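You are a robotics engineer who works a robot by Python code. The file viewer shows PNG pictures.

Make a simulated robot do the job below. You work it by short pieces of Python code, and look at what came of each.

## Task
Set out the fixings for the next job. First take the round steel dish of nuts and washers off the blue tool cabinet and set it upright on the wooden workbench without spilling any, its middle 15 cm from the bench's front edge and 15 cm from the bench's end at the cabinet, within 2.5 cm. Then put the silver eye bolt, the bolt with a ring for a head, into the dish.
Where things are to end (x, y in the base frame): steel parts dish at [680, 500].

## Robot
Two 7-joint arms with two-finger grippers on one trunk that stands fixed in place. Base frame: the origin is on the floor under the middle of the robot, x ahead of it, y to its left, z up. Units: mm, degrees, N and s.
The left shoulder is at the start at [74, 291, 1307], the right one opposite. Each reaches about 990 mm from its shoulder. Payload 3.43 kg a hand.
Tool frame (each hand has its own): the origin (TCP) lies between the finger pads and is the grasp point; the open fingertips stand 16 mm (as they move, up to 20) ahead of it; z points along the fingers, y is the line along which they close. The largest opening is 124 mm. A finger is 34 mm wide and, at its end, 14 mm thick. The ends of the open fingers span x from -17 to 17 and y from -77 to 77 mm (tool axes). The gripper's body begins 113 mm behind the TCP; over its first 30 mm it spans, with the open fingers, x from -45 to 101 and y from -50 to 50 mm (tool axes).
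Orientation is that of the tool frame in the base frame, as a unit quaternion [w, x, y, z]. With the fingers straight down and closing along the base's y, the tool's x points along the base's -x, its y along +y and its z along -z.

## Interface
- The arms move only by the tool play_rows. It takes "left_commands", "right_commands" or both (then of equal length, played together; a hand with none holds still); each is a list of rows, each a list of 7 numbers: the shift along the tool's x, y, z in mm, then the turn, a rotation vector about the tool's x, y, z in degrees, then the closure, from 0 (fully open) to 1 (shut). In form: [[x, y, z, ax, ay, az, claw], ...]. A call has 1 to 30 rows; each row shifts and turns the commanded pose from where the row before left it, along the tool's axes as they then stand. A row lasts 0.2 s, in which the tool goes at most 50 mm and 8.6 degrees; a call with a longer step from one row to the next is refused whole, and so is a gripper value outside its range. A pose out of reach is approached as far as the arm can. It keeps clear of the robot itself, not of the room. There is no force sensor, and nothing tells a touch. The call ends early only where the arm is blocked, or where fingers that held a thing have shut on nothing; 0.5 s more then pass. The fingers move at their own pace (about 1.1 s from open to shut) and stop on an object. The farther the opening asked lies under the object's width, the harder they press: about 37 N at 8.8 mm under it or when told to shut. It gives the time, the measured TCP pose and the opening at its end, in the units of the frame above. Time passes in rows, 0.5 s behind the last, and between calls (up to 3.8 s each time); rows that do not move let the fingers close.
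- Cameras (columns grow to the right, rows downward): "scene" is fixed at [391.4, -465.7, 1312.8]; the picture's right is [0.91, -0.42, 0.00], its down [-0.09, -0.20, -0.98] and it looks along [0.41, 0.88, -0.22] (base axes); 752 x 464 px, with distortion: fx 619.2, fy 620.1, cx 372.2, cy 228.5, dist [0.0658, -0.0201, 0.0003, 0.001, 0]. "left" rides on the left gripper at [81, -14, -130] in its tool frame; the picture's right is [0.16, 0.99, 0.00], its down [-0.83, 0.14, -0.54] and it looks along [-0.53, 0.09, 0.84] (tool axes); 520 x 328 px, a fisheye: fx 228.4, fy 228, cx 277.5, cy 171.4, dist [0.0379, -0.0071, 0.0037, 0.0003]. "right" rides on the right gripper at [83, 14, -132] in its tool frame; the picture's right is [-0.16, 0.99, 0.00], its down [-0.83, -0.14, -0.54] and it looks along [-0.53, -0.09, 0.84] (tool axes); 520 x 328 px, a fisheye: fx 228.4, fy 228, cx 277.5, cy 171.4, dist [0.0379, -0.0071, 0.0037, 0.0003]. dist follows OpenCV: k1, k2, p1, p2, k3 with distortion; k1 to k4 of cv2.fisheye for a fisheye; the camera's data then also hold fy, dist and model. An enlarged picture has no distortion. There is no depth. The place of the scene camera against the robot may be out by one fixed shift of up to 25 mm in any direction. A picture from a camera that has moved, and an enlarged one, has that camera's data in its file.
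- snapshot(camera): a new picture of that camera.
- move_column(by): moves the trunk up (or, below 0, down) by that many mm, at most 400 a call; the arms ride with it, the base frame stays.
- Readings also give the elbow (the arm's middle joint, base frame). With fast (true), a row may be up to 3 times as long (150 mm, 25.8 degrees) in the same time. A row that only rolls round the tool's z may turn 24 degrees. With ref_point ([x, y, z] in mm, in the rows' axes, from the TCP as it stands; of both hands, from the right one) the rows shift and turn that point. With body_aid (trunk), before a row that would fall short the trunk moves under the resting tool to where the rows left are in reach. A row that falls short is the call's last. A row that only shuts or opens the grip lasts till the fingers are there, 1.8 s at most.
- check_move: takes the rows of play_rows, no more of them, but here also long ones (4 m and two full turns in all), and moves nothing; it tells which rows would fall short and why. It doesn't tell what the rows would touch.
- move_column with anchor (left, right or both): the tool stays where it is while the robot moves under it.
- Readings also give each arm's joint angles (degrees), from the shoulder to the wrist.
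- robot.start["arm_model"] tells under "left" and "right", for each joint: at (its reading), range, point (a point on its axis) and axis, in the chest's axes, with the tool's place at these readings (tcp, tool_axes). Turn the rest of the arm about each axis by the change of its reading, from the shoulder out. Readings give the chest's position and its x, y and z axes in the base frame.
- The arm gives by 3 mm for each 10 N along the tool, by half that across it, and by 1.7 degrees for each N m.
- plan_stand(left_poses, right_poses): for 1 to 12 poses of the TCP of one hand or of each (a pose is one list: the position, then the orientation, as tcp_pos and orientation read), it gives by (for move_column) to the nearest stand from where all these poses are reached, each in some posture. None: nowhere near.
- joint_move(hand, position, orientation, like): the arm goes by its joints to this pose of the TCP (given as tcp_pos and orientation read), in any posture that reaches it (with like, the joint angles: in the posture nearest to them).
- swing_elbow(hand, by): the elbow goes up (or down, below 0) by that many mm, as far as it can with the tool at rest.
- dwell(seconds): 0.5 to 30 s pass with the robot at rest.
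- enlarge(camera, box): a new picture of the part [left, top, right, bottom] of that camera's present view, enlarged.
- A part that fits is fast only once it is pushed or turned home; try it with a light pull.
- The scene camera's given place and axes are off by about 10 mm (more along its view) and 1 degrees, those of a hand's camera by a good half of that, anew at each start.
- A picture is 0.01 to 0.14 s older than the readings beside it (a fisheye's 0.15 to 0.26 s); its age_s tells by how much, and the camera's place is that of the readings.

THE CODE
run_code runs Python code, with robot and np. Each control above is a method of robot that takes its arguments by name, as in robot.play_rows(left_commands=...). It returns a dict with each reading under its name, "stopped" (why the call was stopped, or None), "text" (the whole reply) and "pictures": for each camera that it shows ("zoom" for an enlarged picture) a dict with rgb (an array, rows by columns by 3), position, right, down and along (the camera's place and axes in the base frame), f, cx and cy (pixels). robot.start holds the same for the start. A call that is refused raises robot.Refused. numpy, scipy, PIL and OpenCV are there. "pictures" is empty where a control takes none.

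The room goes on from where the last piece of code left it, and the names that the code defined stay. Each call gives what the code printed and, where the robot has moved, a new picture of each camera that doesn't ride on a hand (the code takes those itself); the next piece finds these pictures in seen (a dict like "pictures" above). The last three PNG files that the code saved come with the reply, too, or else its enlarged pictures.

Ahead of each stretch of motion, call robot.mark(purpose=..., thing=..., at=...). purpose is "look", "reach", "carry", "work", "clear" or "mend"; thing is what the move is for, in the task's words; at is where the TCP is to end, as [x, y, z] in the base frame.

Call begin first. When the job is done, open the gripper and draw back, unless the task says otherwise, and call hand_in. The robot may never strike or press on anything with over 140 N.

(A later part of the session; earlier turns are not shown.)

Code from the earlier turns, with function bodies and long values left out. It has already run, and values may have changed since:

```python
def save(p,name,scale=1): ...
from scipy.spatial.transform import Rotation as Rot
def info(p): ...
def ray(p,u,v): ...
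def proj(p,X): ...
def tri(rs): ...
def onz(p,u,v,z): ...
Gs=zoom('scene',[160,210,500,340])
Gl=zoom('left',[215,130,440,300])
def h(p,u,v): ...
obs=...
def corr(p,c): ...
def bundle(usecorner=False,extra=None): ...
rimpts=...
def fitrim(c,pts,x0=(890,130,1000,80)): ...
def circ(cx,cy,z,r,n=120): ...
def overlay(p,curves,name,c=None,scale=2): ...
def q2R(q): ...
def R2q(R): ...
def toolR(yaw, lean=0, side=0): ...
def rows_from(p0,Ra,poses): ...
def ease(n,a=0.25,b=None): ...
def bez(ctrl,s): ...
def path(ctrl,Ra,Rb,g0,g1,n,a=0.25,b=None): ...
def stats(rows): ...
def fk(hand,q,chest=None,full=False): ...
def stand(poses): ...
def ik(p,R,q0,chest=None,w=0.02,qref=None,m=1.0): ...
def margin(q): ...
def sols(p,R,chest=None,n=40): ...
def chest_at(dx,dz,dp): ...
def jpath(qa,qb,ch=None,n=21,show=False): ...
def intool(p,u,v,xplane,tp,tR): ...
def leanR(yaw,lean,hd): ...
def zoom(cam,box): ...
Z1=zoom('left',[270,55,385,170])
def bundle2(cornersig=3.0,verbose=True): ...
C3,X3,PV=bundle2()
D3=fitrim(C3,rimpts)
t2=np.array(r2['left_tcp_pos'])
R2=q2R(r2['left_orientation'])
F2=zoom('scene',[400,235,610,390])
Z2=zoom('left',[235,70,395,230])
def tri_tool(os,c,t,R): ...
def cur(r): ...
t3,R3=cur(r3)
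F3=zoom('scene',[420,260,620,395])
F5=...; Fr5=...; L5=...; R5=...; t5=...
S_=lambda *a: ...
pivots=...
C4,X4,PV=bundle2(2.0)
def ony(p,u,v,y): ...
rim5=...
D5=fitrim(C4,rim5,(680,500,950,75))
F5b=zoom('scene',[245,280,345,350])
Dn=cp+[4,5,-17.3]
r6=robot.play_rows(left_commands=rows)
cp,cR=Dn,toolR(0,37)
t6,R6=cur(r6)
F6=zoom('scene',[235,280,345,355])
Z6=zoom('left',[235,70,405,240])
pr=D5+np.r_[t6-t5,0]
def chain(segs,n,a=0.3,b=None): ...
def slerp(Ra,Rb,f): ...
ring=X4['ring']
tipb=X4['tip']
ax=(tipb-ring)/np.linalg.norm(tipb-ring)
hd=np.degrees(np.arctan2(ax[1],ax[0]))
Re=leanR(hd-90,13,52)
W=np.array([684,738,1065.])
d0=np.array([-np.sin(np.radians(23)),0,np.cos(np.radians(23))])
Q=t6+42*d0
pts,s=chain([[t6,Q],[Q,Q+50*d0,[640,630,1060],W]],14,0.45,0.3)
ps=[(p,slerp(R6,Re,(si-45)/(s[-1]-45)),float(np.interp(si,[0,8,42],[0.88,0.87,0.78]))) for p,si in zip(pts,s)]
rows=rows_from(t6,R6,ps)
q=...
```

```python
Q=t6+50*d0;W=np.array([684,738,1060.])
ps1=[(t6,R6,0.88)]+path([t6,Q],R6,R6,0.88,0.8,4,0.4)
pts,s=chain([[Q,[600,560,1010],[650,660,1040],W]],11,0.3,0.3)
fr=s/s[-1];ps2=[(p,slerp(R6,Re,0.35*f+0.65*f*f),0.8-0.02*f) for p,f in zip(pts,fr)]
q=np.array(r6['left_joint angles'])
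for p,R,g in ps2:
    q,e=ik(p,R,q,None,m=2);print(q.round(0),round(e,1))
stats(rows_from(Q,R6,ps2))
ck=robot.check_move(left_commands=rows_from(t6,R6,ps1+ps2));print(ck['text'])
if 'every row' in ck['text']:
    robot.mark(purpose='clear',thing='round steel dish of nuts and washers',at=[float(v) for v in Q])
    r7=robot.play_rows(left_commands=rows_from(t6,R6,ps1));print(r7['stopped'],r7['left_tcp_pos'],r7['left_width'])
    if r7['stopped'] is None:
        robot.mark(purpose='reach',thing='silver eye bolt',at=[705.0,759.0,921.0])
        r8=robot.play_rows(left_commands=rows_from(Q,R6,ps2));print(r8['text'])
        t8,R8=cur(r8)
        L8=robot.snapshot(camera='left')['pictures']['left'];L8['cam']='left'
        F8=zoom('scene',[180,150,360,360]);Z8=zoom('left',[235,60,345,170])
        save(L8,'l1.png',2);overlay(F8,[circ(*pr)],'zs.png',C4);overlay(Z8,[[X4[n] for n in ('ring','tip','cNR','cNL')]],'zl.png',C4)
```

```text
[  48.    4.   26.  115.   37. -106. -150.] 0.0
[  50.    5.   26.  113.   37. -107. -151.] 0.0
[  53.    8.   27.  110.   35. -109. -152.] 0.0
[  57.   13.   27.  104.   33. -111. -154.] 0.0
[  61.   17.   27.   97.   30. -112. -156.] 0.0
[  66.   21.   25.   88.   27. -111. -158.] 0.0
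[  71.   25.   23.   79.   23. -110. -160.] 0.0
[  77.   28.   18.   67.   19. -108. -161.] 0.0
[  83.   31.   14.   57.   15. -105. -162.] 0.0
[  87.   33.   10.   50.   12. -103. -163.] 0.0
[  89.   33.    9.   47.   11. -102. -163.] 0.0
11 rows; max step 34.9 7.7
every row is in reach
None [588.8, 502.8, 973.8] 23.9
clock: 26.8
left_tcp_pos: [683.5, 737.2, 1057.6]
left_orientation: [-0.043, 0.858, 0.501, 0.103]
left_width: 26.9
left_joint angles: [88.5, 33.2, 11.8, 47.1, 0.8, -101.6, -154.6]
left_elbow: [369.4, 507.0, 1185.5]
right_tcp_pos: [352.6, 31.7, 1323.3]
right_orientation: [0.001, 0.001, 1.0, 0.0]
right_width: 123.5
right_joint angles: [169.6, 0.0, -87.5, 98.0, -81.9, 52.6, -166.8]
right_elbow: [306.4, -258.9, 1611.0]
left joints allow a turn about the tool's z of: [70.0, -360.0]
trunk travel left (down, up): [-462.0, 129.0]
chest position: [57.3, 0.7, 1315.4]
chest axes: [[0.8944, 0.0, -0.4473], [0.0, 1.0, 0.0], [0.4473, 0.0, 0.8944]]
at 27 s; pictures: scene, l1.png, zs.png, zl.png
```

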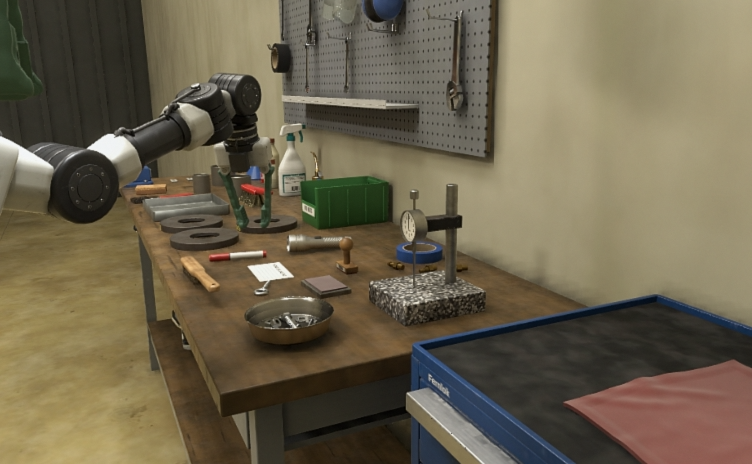

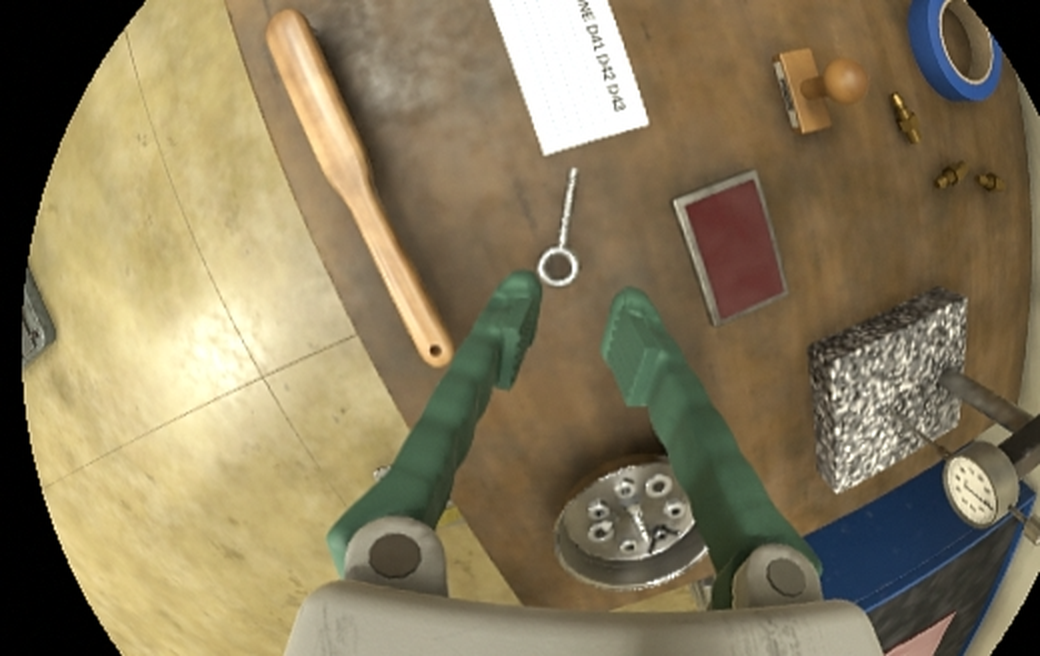

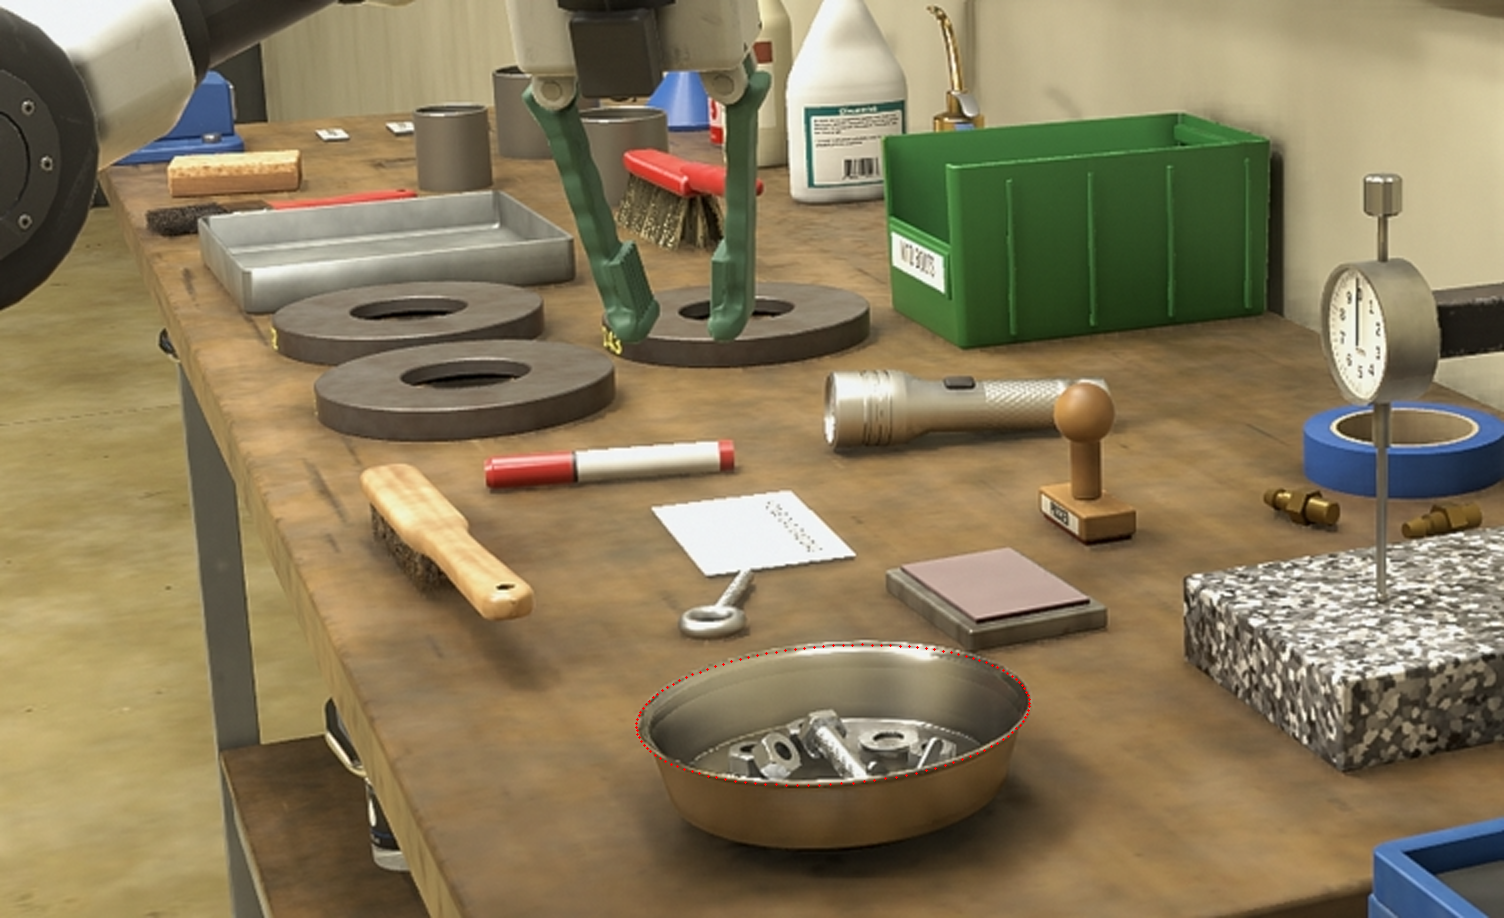

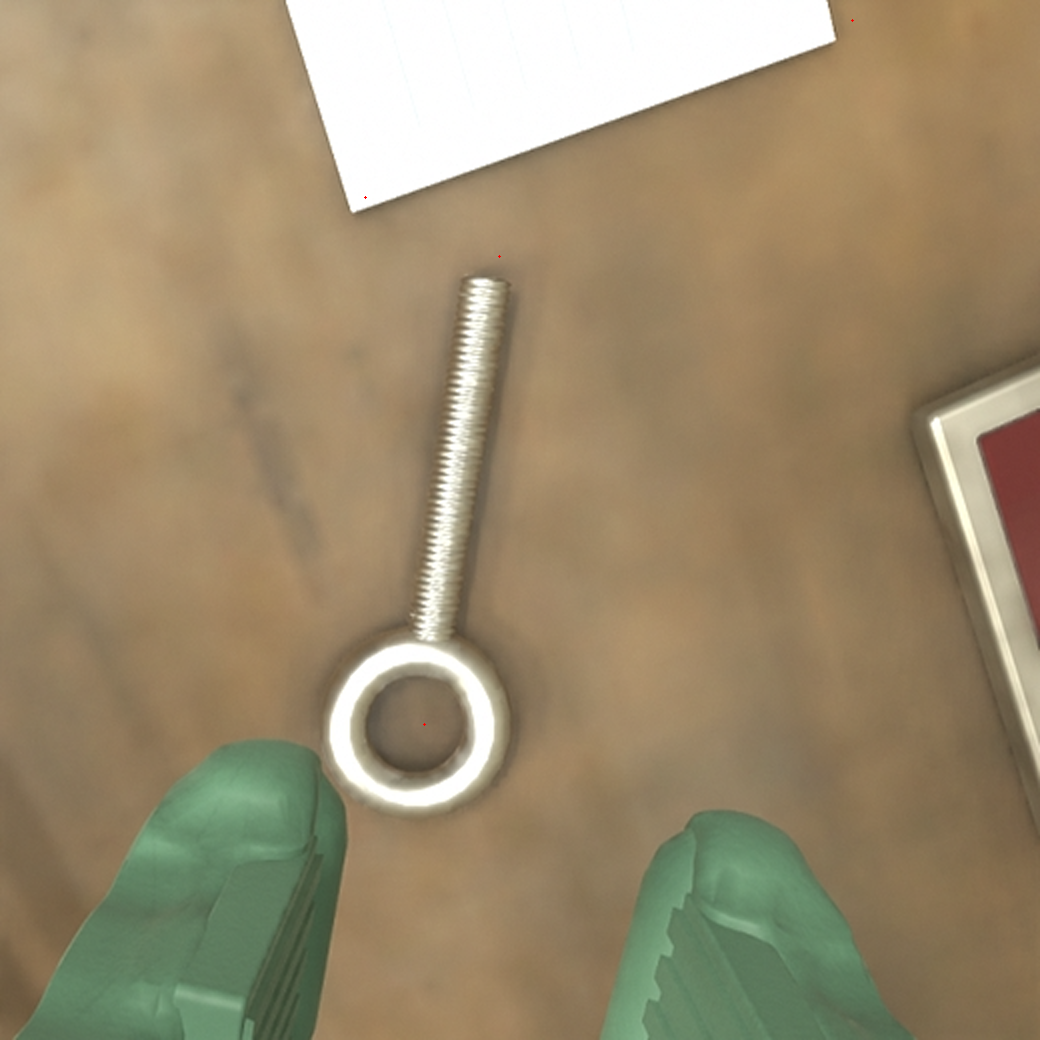

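```python
r9=robot.move_column(by=-97);print(r9['text'])
t9,R9=cur(r9)
L9=robot.snapshot(camera='left')['pictures']['left'];L9['cam']='left'
F9=zoom('scene',[200,205,320,310]);Z9=zoom('left',[215,45,365,195])
save(L9,'l1.png',2);overlay(F9,[[t9+R9.apply(PV*S_(-1,k,1)) for k in (-1,1)]],'zs.png',C4);overlay(Z9,[[X4[n] for n in ('ring','tip','cNR','cNL')]],'zl.png',C4)
```

```text
clock: 28.6
left_tcp_pos: [685.2, 737.3, 963.2]
left_orientation: [-0.042, 0.859, 0.5, 0.106]
left_width: 26.9
left_joint angles: [94.6, 34.0, 23.3, 47.0, -39.1, -104.0, -123.0]
left_elbow: [380.9, 517.0, 1088.0]
right_tcp_pos: [367.3, 31.7, 1204.1]
right_orientation: [-0.041, 0.0, 0.999, 0.001]
right_width: 123.5
right_joint angles: [169.8, 0.0, -85.6, 98.3, -83.8, 51.7, -166.5]
right_elbow: [350.9, -258.1, 1494.0]
trunk travel left (down, up): [-365.0, 226.0]
chest position: [73.7, -0.2, 1221.5]
chest axes: [[0.842, 0.0001, -0.5395], [0.0, 1.0, 0.0002], [0.5395, -0.0002, 0.842]]
the right hand was carried 13.0 mm aside
at 29 s; pictures: scene, l1.png, zs.png, zl.png
```

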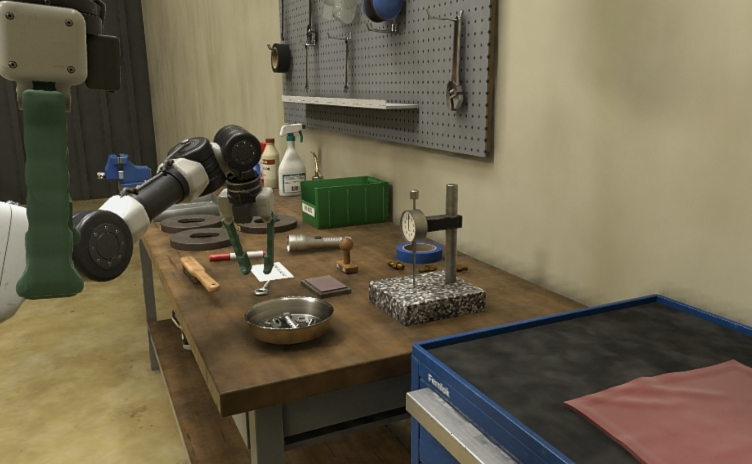

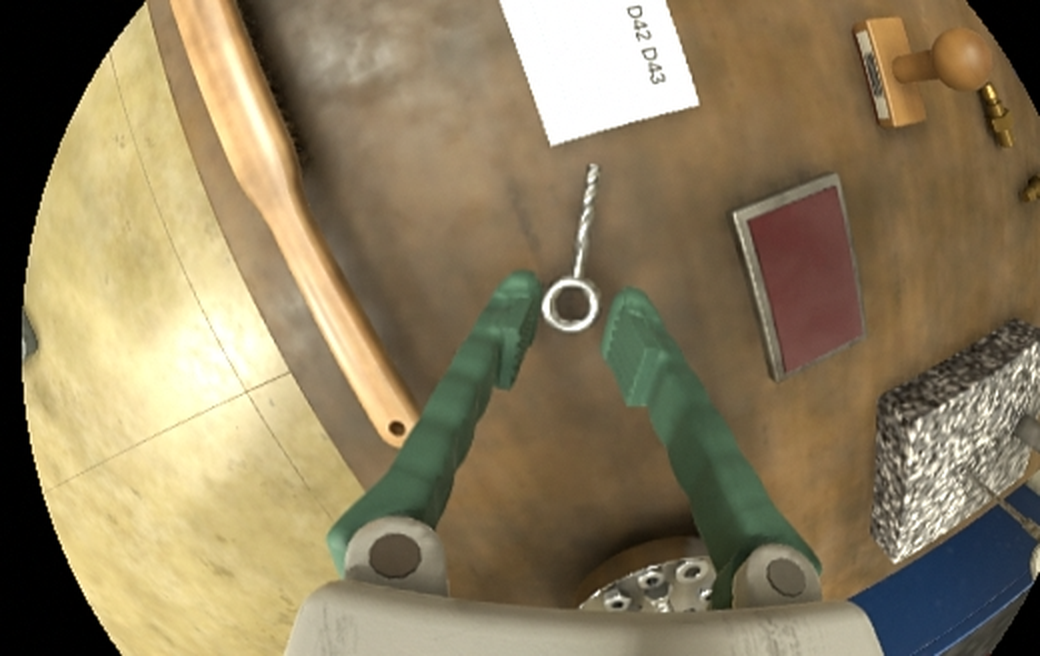

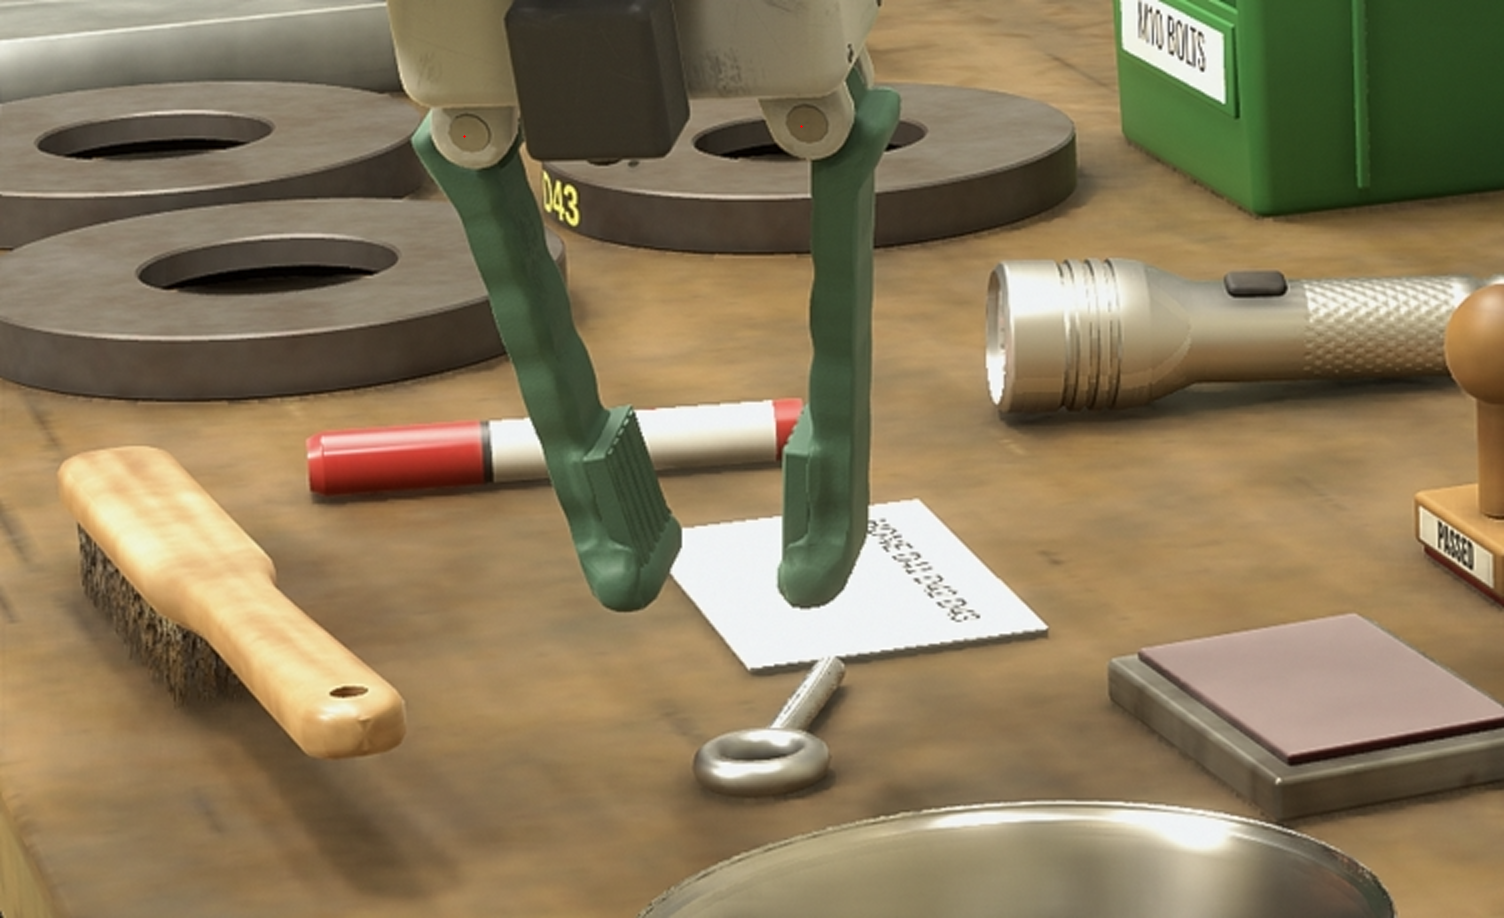

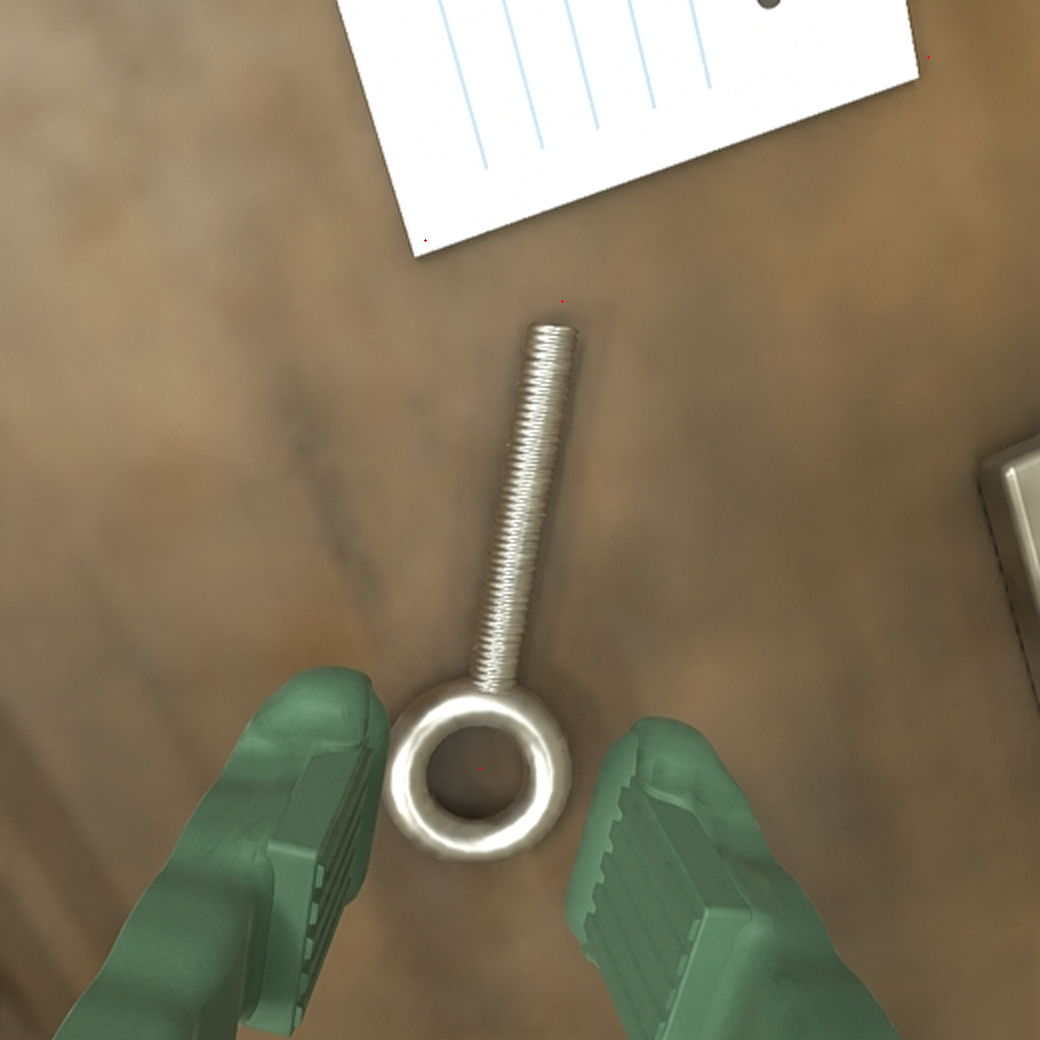

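```python
for p,dd in ((Z8,{'ring':(416,725),'tip':(486,281),'cNL':(352,213),'cNR':(836,41)}),(Z9,{'ring':(478,771),'tip':(554,328),'cNL':(415,257),'cNR':(919,78)}),(L8,{'bhole':(435,351),'ball':(845,82)}),(L9,{'bhole':(397,428),'ball':(961,59)})):
    for n,uv in dd.items(): obs[n].append(h(p,*uv))
pivots+=[(h(F9,469,133),t9,R9,S_(-1,-1,1)),(h(F9,805,123),t9,R9,S_(-1,1,1))]
C5,X5,PV=bundle2(2.0,False)
for n in ('ring','tip','cNL','cNR','bc'): print(n,X5[n].round(1),tri([ray(corr(p,C5),u,v) for p,u,v in obs[n]])[1])
for u,v in ((625,611),(808,607)):
    a=intool(corr(F9,C5),u/2,v/2,-13.5,t9,R9);print(a,(t9+R9.apply(a)).round(1))
print([intool(corr(F9,C5),u/2,v/2,-PV[0],t9,R9) for u,v in ((469,133),(805,123))])
q9=corr(Z9,C5);zb=X5['cNL'][2]-0.8
print([onz(q9,u/2,v/2,zb+4) for u,v in ((384,775),(572,768),(478,771),(495,685),(554,326),(497,510),(547,515))])
print(tri([ray(corr(Z9,C5),415/2,257/2),ray(corr(F9,C5),749/2,669/2)]),tri([ray(corr(Z9,C5),919/2,78/2),ray(corr(F9,C5),1047/2,629/2)]))
ring=X5['ring'];tipb=X5['tip'];ax=tipb-ring;ax[2]=0;ax/=np.linalg.norm(ax);hd=np.degrees(np.arctan2(ax[1],ax[0]));print(hd)
ch9=(np.array(r9['chest position']),np.array(r9['chest axes']).T)
for lean in (9,11,13,15):
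    R=leanR(hd-90,lean,hd-4);E=np.r_[(ring+37*ax)[:2],zb+3]-R.apply([0,0,20])
    print(lean,E.round(1),ik(E,R,r9['left_joint angles'],ch9,qref=[95,35,10,40,0,-90,-150])[0].round(0),robot.check_move(left_commands=rows_from(t9,R9,path([t9,E+[0,0,25],E],R9,R,.78,.8,6)))['text'])
```

```text
cost 47.06139655097475
[[ -6.1   -5.24   9.41  -0.74  -0.12   0.77]
 [ -7.75   0.94 -16.38  -0.06   0.18  -0.11]
 [ -4.04   4.89  -1.88   0.23   0.4   -0.63]] [  13.9   37.9 -104.9]
ring [689.2 730.7 904.6] [0.6, 0.6, 0.1, 0.4, 0.6]
tip [722.1 790.7 907.2] [1.8, 0.8, 1.6, 0.6, 0.8]
cNL [706.8 806.4 902. ] [0.6, 0.3, 0.5, 0.2]
cNR [782.9 804.  902.4] [0.5, 1.1, 0.2, 0.6, 0.6]
bc [529.4 351.8 900.2] [0.6, 0.7, 0.8]
[-13.5 -21.9  17.7] [662.2 739.9 942.2]
[-13.5  21.1  17.6] [699.5 718.5 943.7]
[array([ -13.9,  -37.7, -105. ]), array([ -13.9,   38. , -105. ])]
[array([675.1, 735.3, 905.2]), array([704.4, 725.2, 905.2]), array([689.7, 730.4, 905.2]), array([697. , 742.8, 905.2]), array([722.8, 790.3, 905.2]), array([706.2, 768.4, 905.2]), array([713.3, 765. , 905.2])]
(array([707. , 806.1, 902.2]), [0.1, 0.1]) (array([783.2, 803.6, 902.1]), [0.3, 0.3])
61.31840465582732
9 [705.3 760.5 924. ] [ 106.   36.    7.   21.   -2.  -89. -153.] every row is in reach
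11 [704.9 759.9 923.8] [ 100.   35.    9.   31.   -2.  -92. -152.] every row is in reach
13 [704.6 759.3 923.7] [  96.   35.   11.   37.   -2.  -93. -152.] every row is in reach
15 [704.2 758.8 923.5] [  93.   34.   11.   42.   -2.  -94. -152.] every row is in reach
at 29 s; pictures: scene
```

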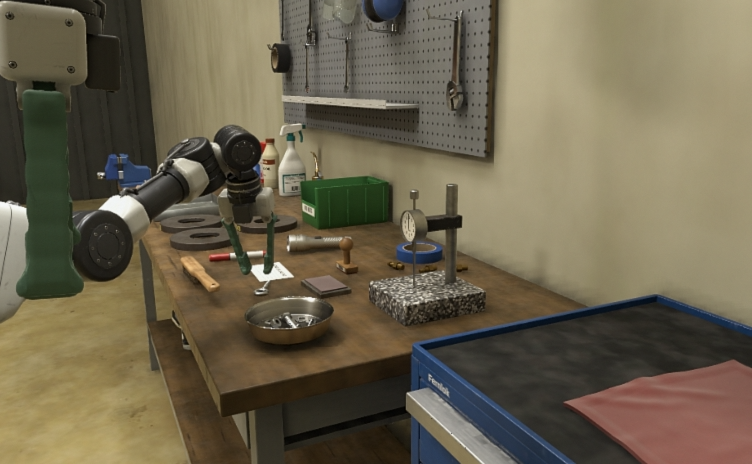

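```python
ring=np.array([689.6,730.5,905.2]);ax=np.array([722.8,790.3,905.2])-ring;ax/=np.linalg.norm(ax);hd=np.degrees(np.arctan2(ax[1],ax[0]))
Re=leanR(hd-90,11,hd-1);E=ring+37.5*ax-Re.apply([0,0,20]);E[2]=921.6;print(E)
rows=rows_from(t9,R9,path([t9,E+[-3,-5,28],E],R9,Re,.78,.85,6,0.3,0.55));stats(rows)
robot.mark(purpose='reach',thing='silver eye bolt',at=[float(v) for v in E])
r10=robot.play_rows(left_commands=rows);print(r10['text'])
t10,R10=cur(r10)
F10=zoom('scene',[230,255,300,305]);Z10=zoom('left',[235,95,345,205])
overlay(F10,[[ring]],'zs.png',C5);overlay(Z10,[[ring]],'zl.png',C5)
```

```text
[705.89199853 759.98243734 921.6       ]
6 rows; max step 15.4 0.8
clock: 30.2
left_tcp_pos: [705.3, 759.7, 920.8]
left_orientation: [-0.047, 0.857, 0.506, 0.084]
left_width: 18.3
left_joint angles: [105.0, 38.2, 5.9, 21.6, -25.1, -87.4, -131.4]
left_elbow: [387.3, 531.3, 1149.2]
right_tcp_pos: [366.7, 31.6, 1203.4]
right_orientation: [-0.042, 0.0, 0.999, 0.001]
right_width: 123.5
right_joint angles: [169.7, 0.0, -85.6, 98.3, -83.7, 51.7, -166.5]
right_elbow: [353.3, -259.5, 1492.9]
left joints allow a turn about the tool's z of: [40.0, -350.0]
trunk travel left (down, up): [-365.0, 226.0]
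chest position: [73.4, -0.4, 1221.3]
chest axes: [[0.8416, 0.0, -0.5401], [0.0, 1.0, 0.0], [0.5401, 0.0, 0.8416]]
at 30 s; pictures: scene, zs.png, zl.png
```

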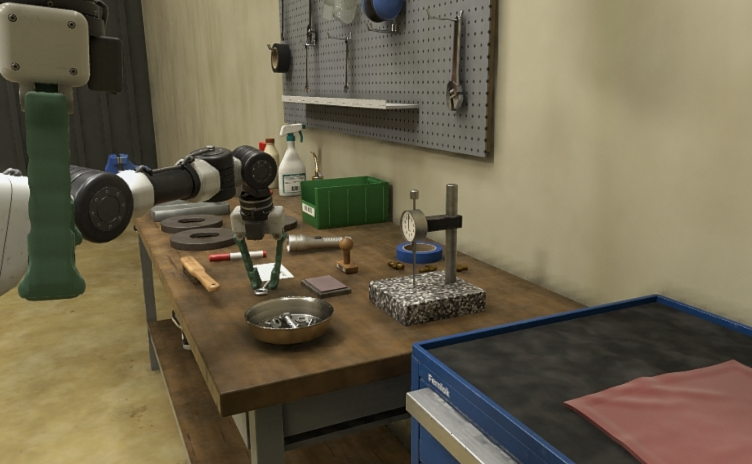

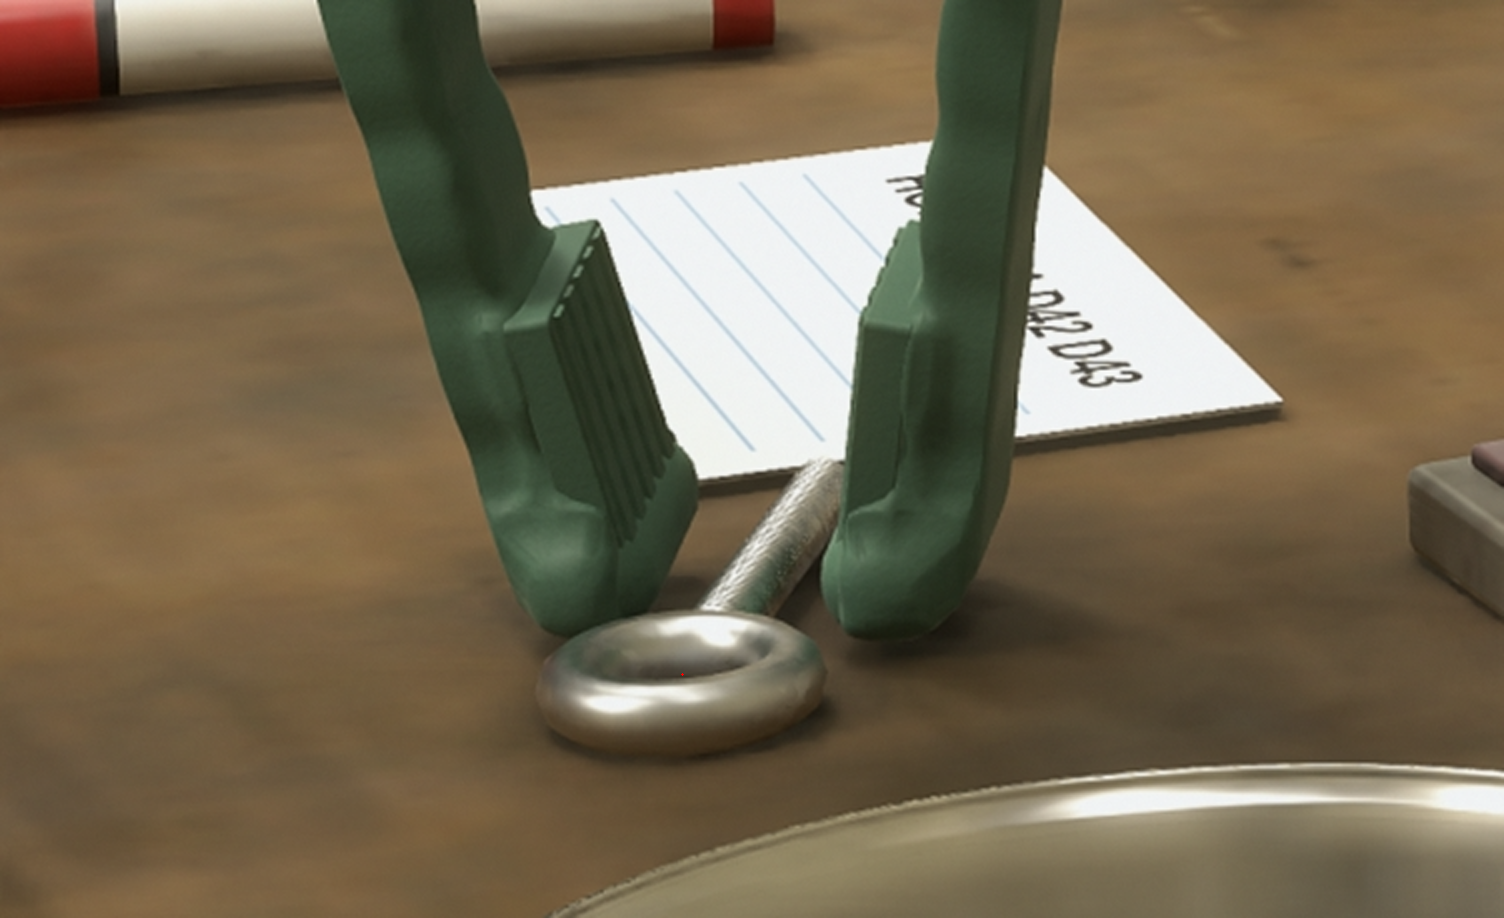

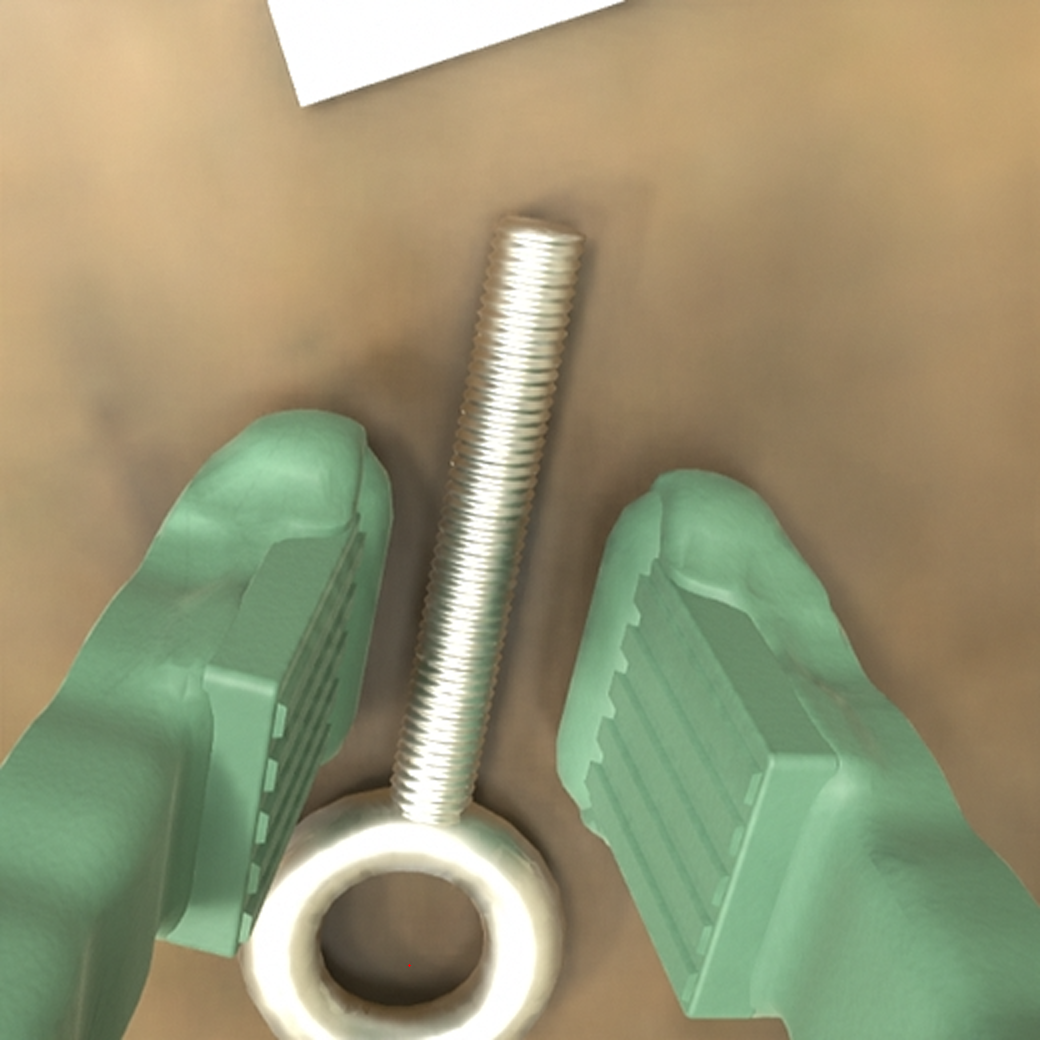

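```python
for u,v in ((885,640),(565,636)):
    a=intool(corr(F10,C5),u/2,v/2,-12.5,t10,R10);print(a,(t10+R10.apply(a)).round(1))
d=R10.inv().apply([0,0,-1.2])
r11=robot.play_rows(left_commands=[[float(d[0]),-0.4,float(d[2]),0,0,0,1.0],[0,0,0,0,0,0,1.0]]);print(r11['text'])
t11,R11=cur(r11)
F11=zoom('scene',[230,255,300,305]);Z11=zoom('left',[235,95,345,205])
save(F11,'zs.png',2);save(Z11,'zl.png',2)
```

```text
[-12.5  17.5  17.9] [716.4 743.5 900.9]
[-12.5 -19.2  17.6] [684.3 761.2 901. ]
clock: 30.9
left_tcp_pos: [705.9, 760.7, 919.4]
left_orientation: [-0.046, 0.857, 0.507, 0.083]
left_width: 6.6
left_joint angles: [105.1, 38.2, 5.6, 21.1, -24.7, -87.0, -131.8]
left_elbow: [388.1, 529.9, 1149.3]
right_tcp_pos: [366.7, 31.7, 1203.3]
right_orientation: [-0.042, 0.0, 0.999, 0.001]
right_width: 123.5
right_joint angles: [169.7, 0.0, -85.6, 98.3, -83.7, 51.7, -166.5]
right_elbow: [353.3, -259.5, 1492.9]
left joints allow a turn about the tool's z of: [40.0, -350.0]
trunk travel left (down, up): [-365.0, 226.0]
chest position: [73.4, -0.3, 1221.3]
chest axes: [[0.8416, 0.0, -0.5401], [0.0, 1.0, 0.0], [0.5401, 0.0, 0.8416]]
at 31 s; pictures: scene, zs.png, zl.png
```

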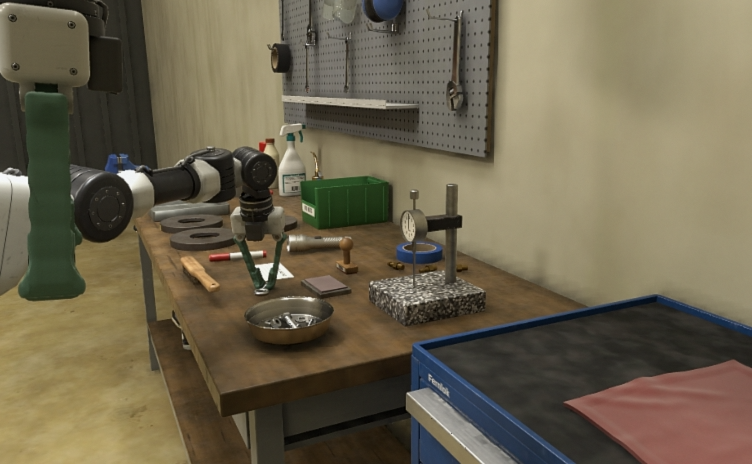

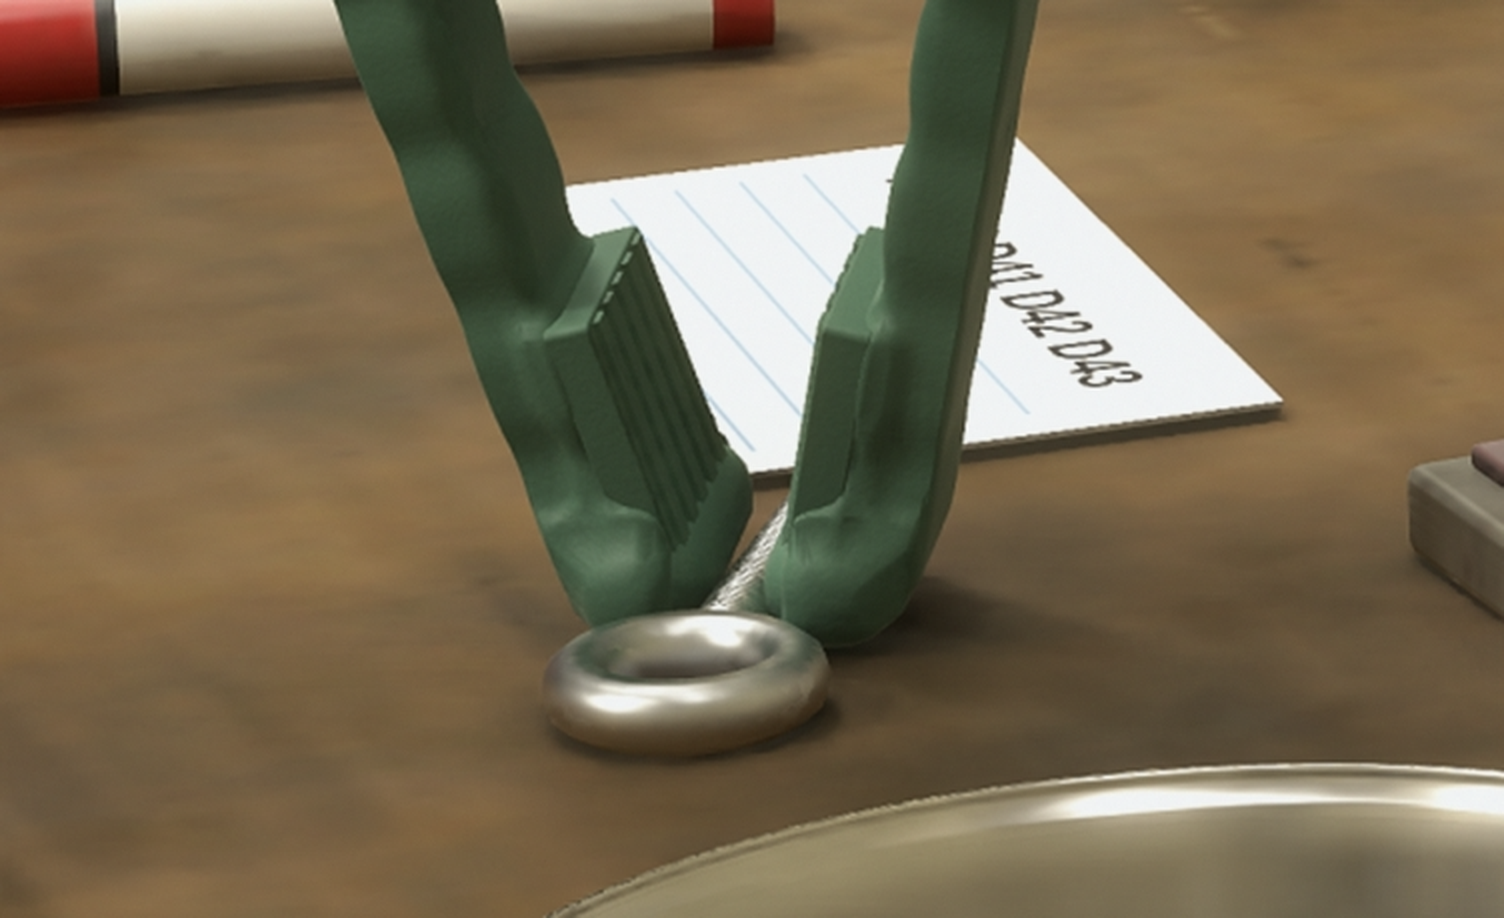

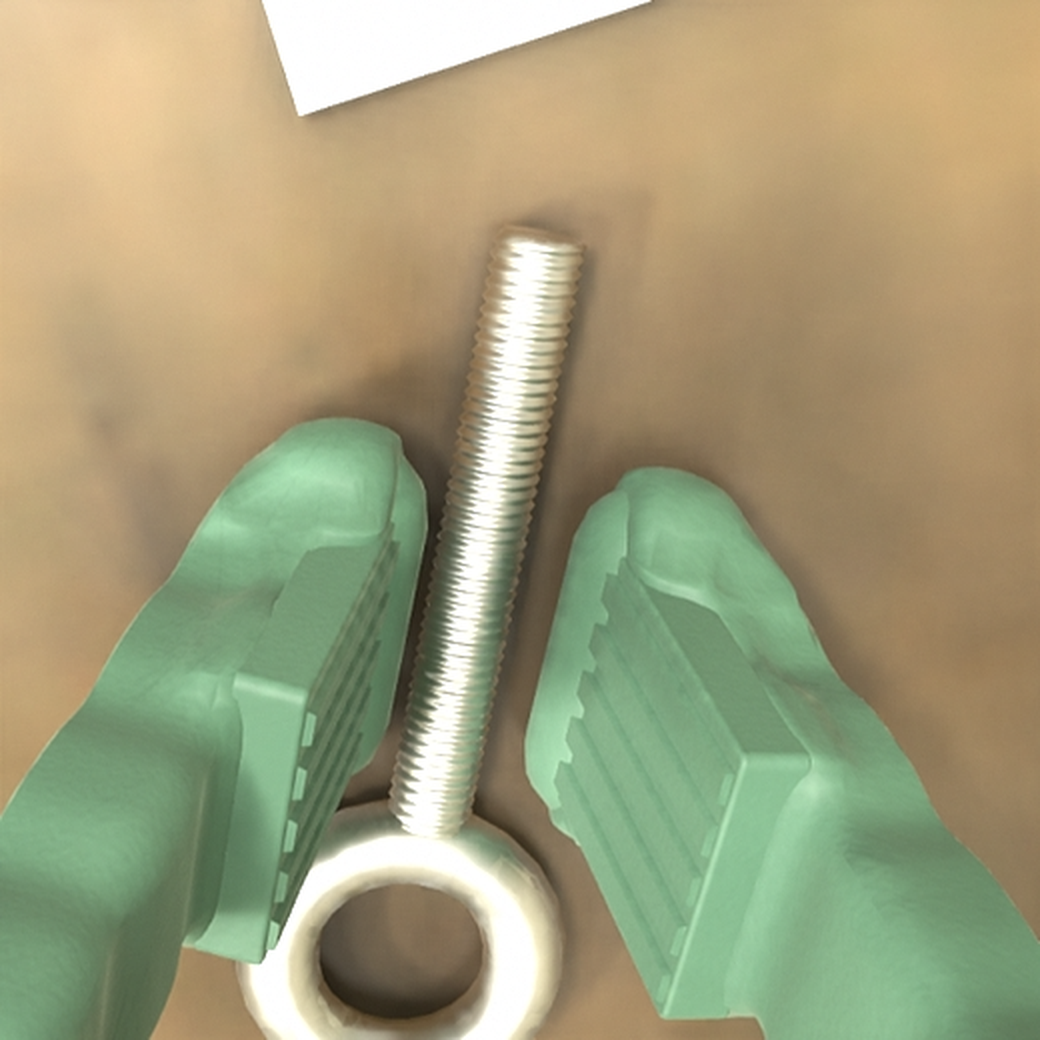

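```python
Z11=zoom('left',[235,95,345,205]);save(Z11,'zl.png',2)
Fd=zoom('scene',[235,280,345,355]);Rr=robot.snapshot(camera='right')['pictures']['right'];Rr['cam']='right'
uv=proj(corr(Rr,C5),[678,500,935])[0];print(uv)
Rd=zoom('right',[int(uv[0]-35),int(uv[1]-35),int(min(520,uv[0]+35)),int(uv[1]+35)])
DC=np.array([678.0,500.3,942.5,75.0])
overlay(Fd,[circ(*DC)],'zs.png',C5);overlay(Rd,[circ(*DC)],'zr.png',C5)
qz=corr(Z1,C3);fl0=969.5
loc=lambda u,v,hh:(onz(qz,u/2,v/2,fl0+hh)[:2]-D3[:2]).round(1)
items=[(X3[n][:2]-D3[:2],rr,hh) for n,rr,hh in (('nA',9.8,9),('nB',9.8,9),('nC',9.8,9),('nD',9.8,9),('wa',12,3.5),('wb',12,3.5))]
items+=[(loc(500,450,17),5,19),(loc(465,445,12),5,17),(loc(520,460,12),5,17),(loc(372,510,17),7,19),(loc(345,545,17),7,19),(loc(462,742,10),6,11),(loc(560,728,18),4,20),(loc(420,790,18),4,20)]
for f in np.linspace(0,1,8): items.append((loc(478+f*(402-478),485+f*(728-485),12-3*f),5,14-4*f))
print([(tuple(c),r_,h_) for c,r_,h_ in items[6:15]],items[-1])
def hmap(xy,m=2.5):
    rr=np.linalg.norm(xy,axis=1)+m;H=np.where(rr<81,np.clip((rr-63.5)/7.5*26,0,29),-12)
    for c,r_,h_ in items: H=np.maximum(H,np.where(np.linalg.norm(xy-c,axis=1)<r_+m,h_,-12))
    return H
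# bolt and fingers as balls, in the tool frame
ring_w=ring+0.6*R11.apply([0,1,0]);ring_w[2]=904.6;side=np.cross([0,0,1],ax)
B=[ring_w+11.5*(np.cos(a)*ax+np.sin(a)*side) for a in np.linspace(0,2*np.pi,12,endpoint=False)]+[ring_w+s_*ax for s_ in np.linspace(15,65,9)]
Bt=R11.inv().apply(np.array(B)-t11);mid_t=R11.inv().apply(ring_w+26.3*ax-t11)
Ft_=np.array([[x_*(1 if k==0 else .6),sg*(y0+0.33*k),12.5-k] for sg in (-1,1) for y0 in (10.5,15) for k in (0,8,16,26,40,60) for x_ in (-10,0,10)])
dirs=np.array([[0,0,-1]]+[[np.cos(a)*c_,np.sin(a)*c_,-np.sqrt(1-c_*c_)] for a in np.linspace(0,2*np.pi,8,endpoint=False) for c_ in (.7,1)])
def dropR(head,roll):
    a=np.radians(head);return Rot.from_rotvec(-np.radians(roll)*np.array([np.cos(a),np.sin(a),0]))*Rot.from_euler('z',head-hd,degrees=True)*R11
print(dropR(110,32).apply([0,0,1]))
for head in (75,90,100,110,120,130):
    R=dropR(head,33);Sx=np.vstack([(R.apply(Bt-mid_t)[:,None]+4*dirs).reshape(-1,3),(R.apply(Ft_-mid_t)[:,None]+6.8*dirs).reshape(-1,3)])
    best=min((np.max(hmap(Sx[:,:2]+[x_,y_])-Sx[:,2])+0.02*np.hypot(x_,y_),x_,y_) for x_ in range(-40,45,2) for y_ in range(-40,45,2))
    T=np.array([DC[0]+best[1],DC[1]+best[2],914+best[0]])-R.apply(mid_t)
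    print(head,np.round(best,1),T.round(0),[ (lambda s:(s[0].round(0),round(s[1],1)))(ik(T+[0,0,dz],R,[64,14,11,104,10,-105,-130],ch9)) for dz in (0,25)])
```

```text
[463.35011571 200.80284355]
[((np.float64(-3.1), np.float64(24.5)), 5, 19), ((np.float64(-6.4), np.float64(23.7)), 5, 17), ((np.float64(6.6), np.float64(21.7)), 5, 17), ((np.float64(-26.6), np.float64(14.0)), 7, 19), ((np.float64(-30.2), np.float64(8.2)), 7, 19), ((np.float64(15.1), np.float64(-32.2)), 6, 11), ((np.float64(30.9), np.float64(-26.4)), 4, 20), ((np.float64(0.6), np.float64(-37.6)), 4, 20), ((np.float64(-1.1), np.float64(17.2)), 5, np.float64(14.0))] (array([  0.2, -29.1]), 5, np.float64(10.0))
[ 0.42797806  0.35672299 -0.83041164]
75 [21.1 36.   0. ] [707. 510. 947.] [(array([  69.,    6.,   24.,  100.,   12., -103., -138.]), np.float64(0.0)), (array([  71.,    8.,   22.,  100.,   12., -106., -137.]), np.float64(0.0))]
90 [ 24.5  -4.  -26. ] [665. 482. 950.] [(array([  60.,   15.,    8.,  111.,   17., -107., -112.]), np.float64(0.0)), (array([  63.,   16.,    7.,  112.,   16., -110., -111.]), np.float64(0.0))]
100 [20.2 44.  12. ] [712. 519. 946.] [(array([  66.,   20.,    1.,   99.,   21., -102., -103.]), np.float64(0.0)), (array([  68.,   21.,    1.,   99.,   20., -105., -102.]), np.float64(0.0))]
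110 [20.2 44.  18. ] [711. 523. 946.] [(array([  68.,   26.,   -8.,   97.,   23., -104.,  -90.]), np.float64(0.0)), (array([  70.,   26.,   -8.,   98.,   22., -107.,  -89.]), np.float64(0.0))]
120 [ 23.5 -16.  -16. ] [650. 487. 949.] [(array([  62.,   25.,   -6.,  109.,    0., -114.,  -59.]), np.float64(1.9)), (array([  64.,   25.,   -5.,  110.,    0., -114.,  -60.]), np.float64(14.7))]
130 [ 23.5 -20.  -20. ] [646. 481. 949.] [(array([  63.,   28.,  -12.,  107.,    0., -114.,  -46.]), np.float64(22.6)), (array([  65.,   28.,  -11.,  108.,    0., -114.,  -47.]), np.float64(35.1))]
at 31 s; pictures: zl.png, zs.png, zr.png
```

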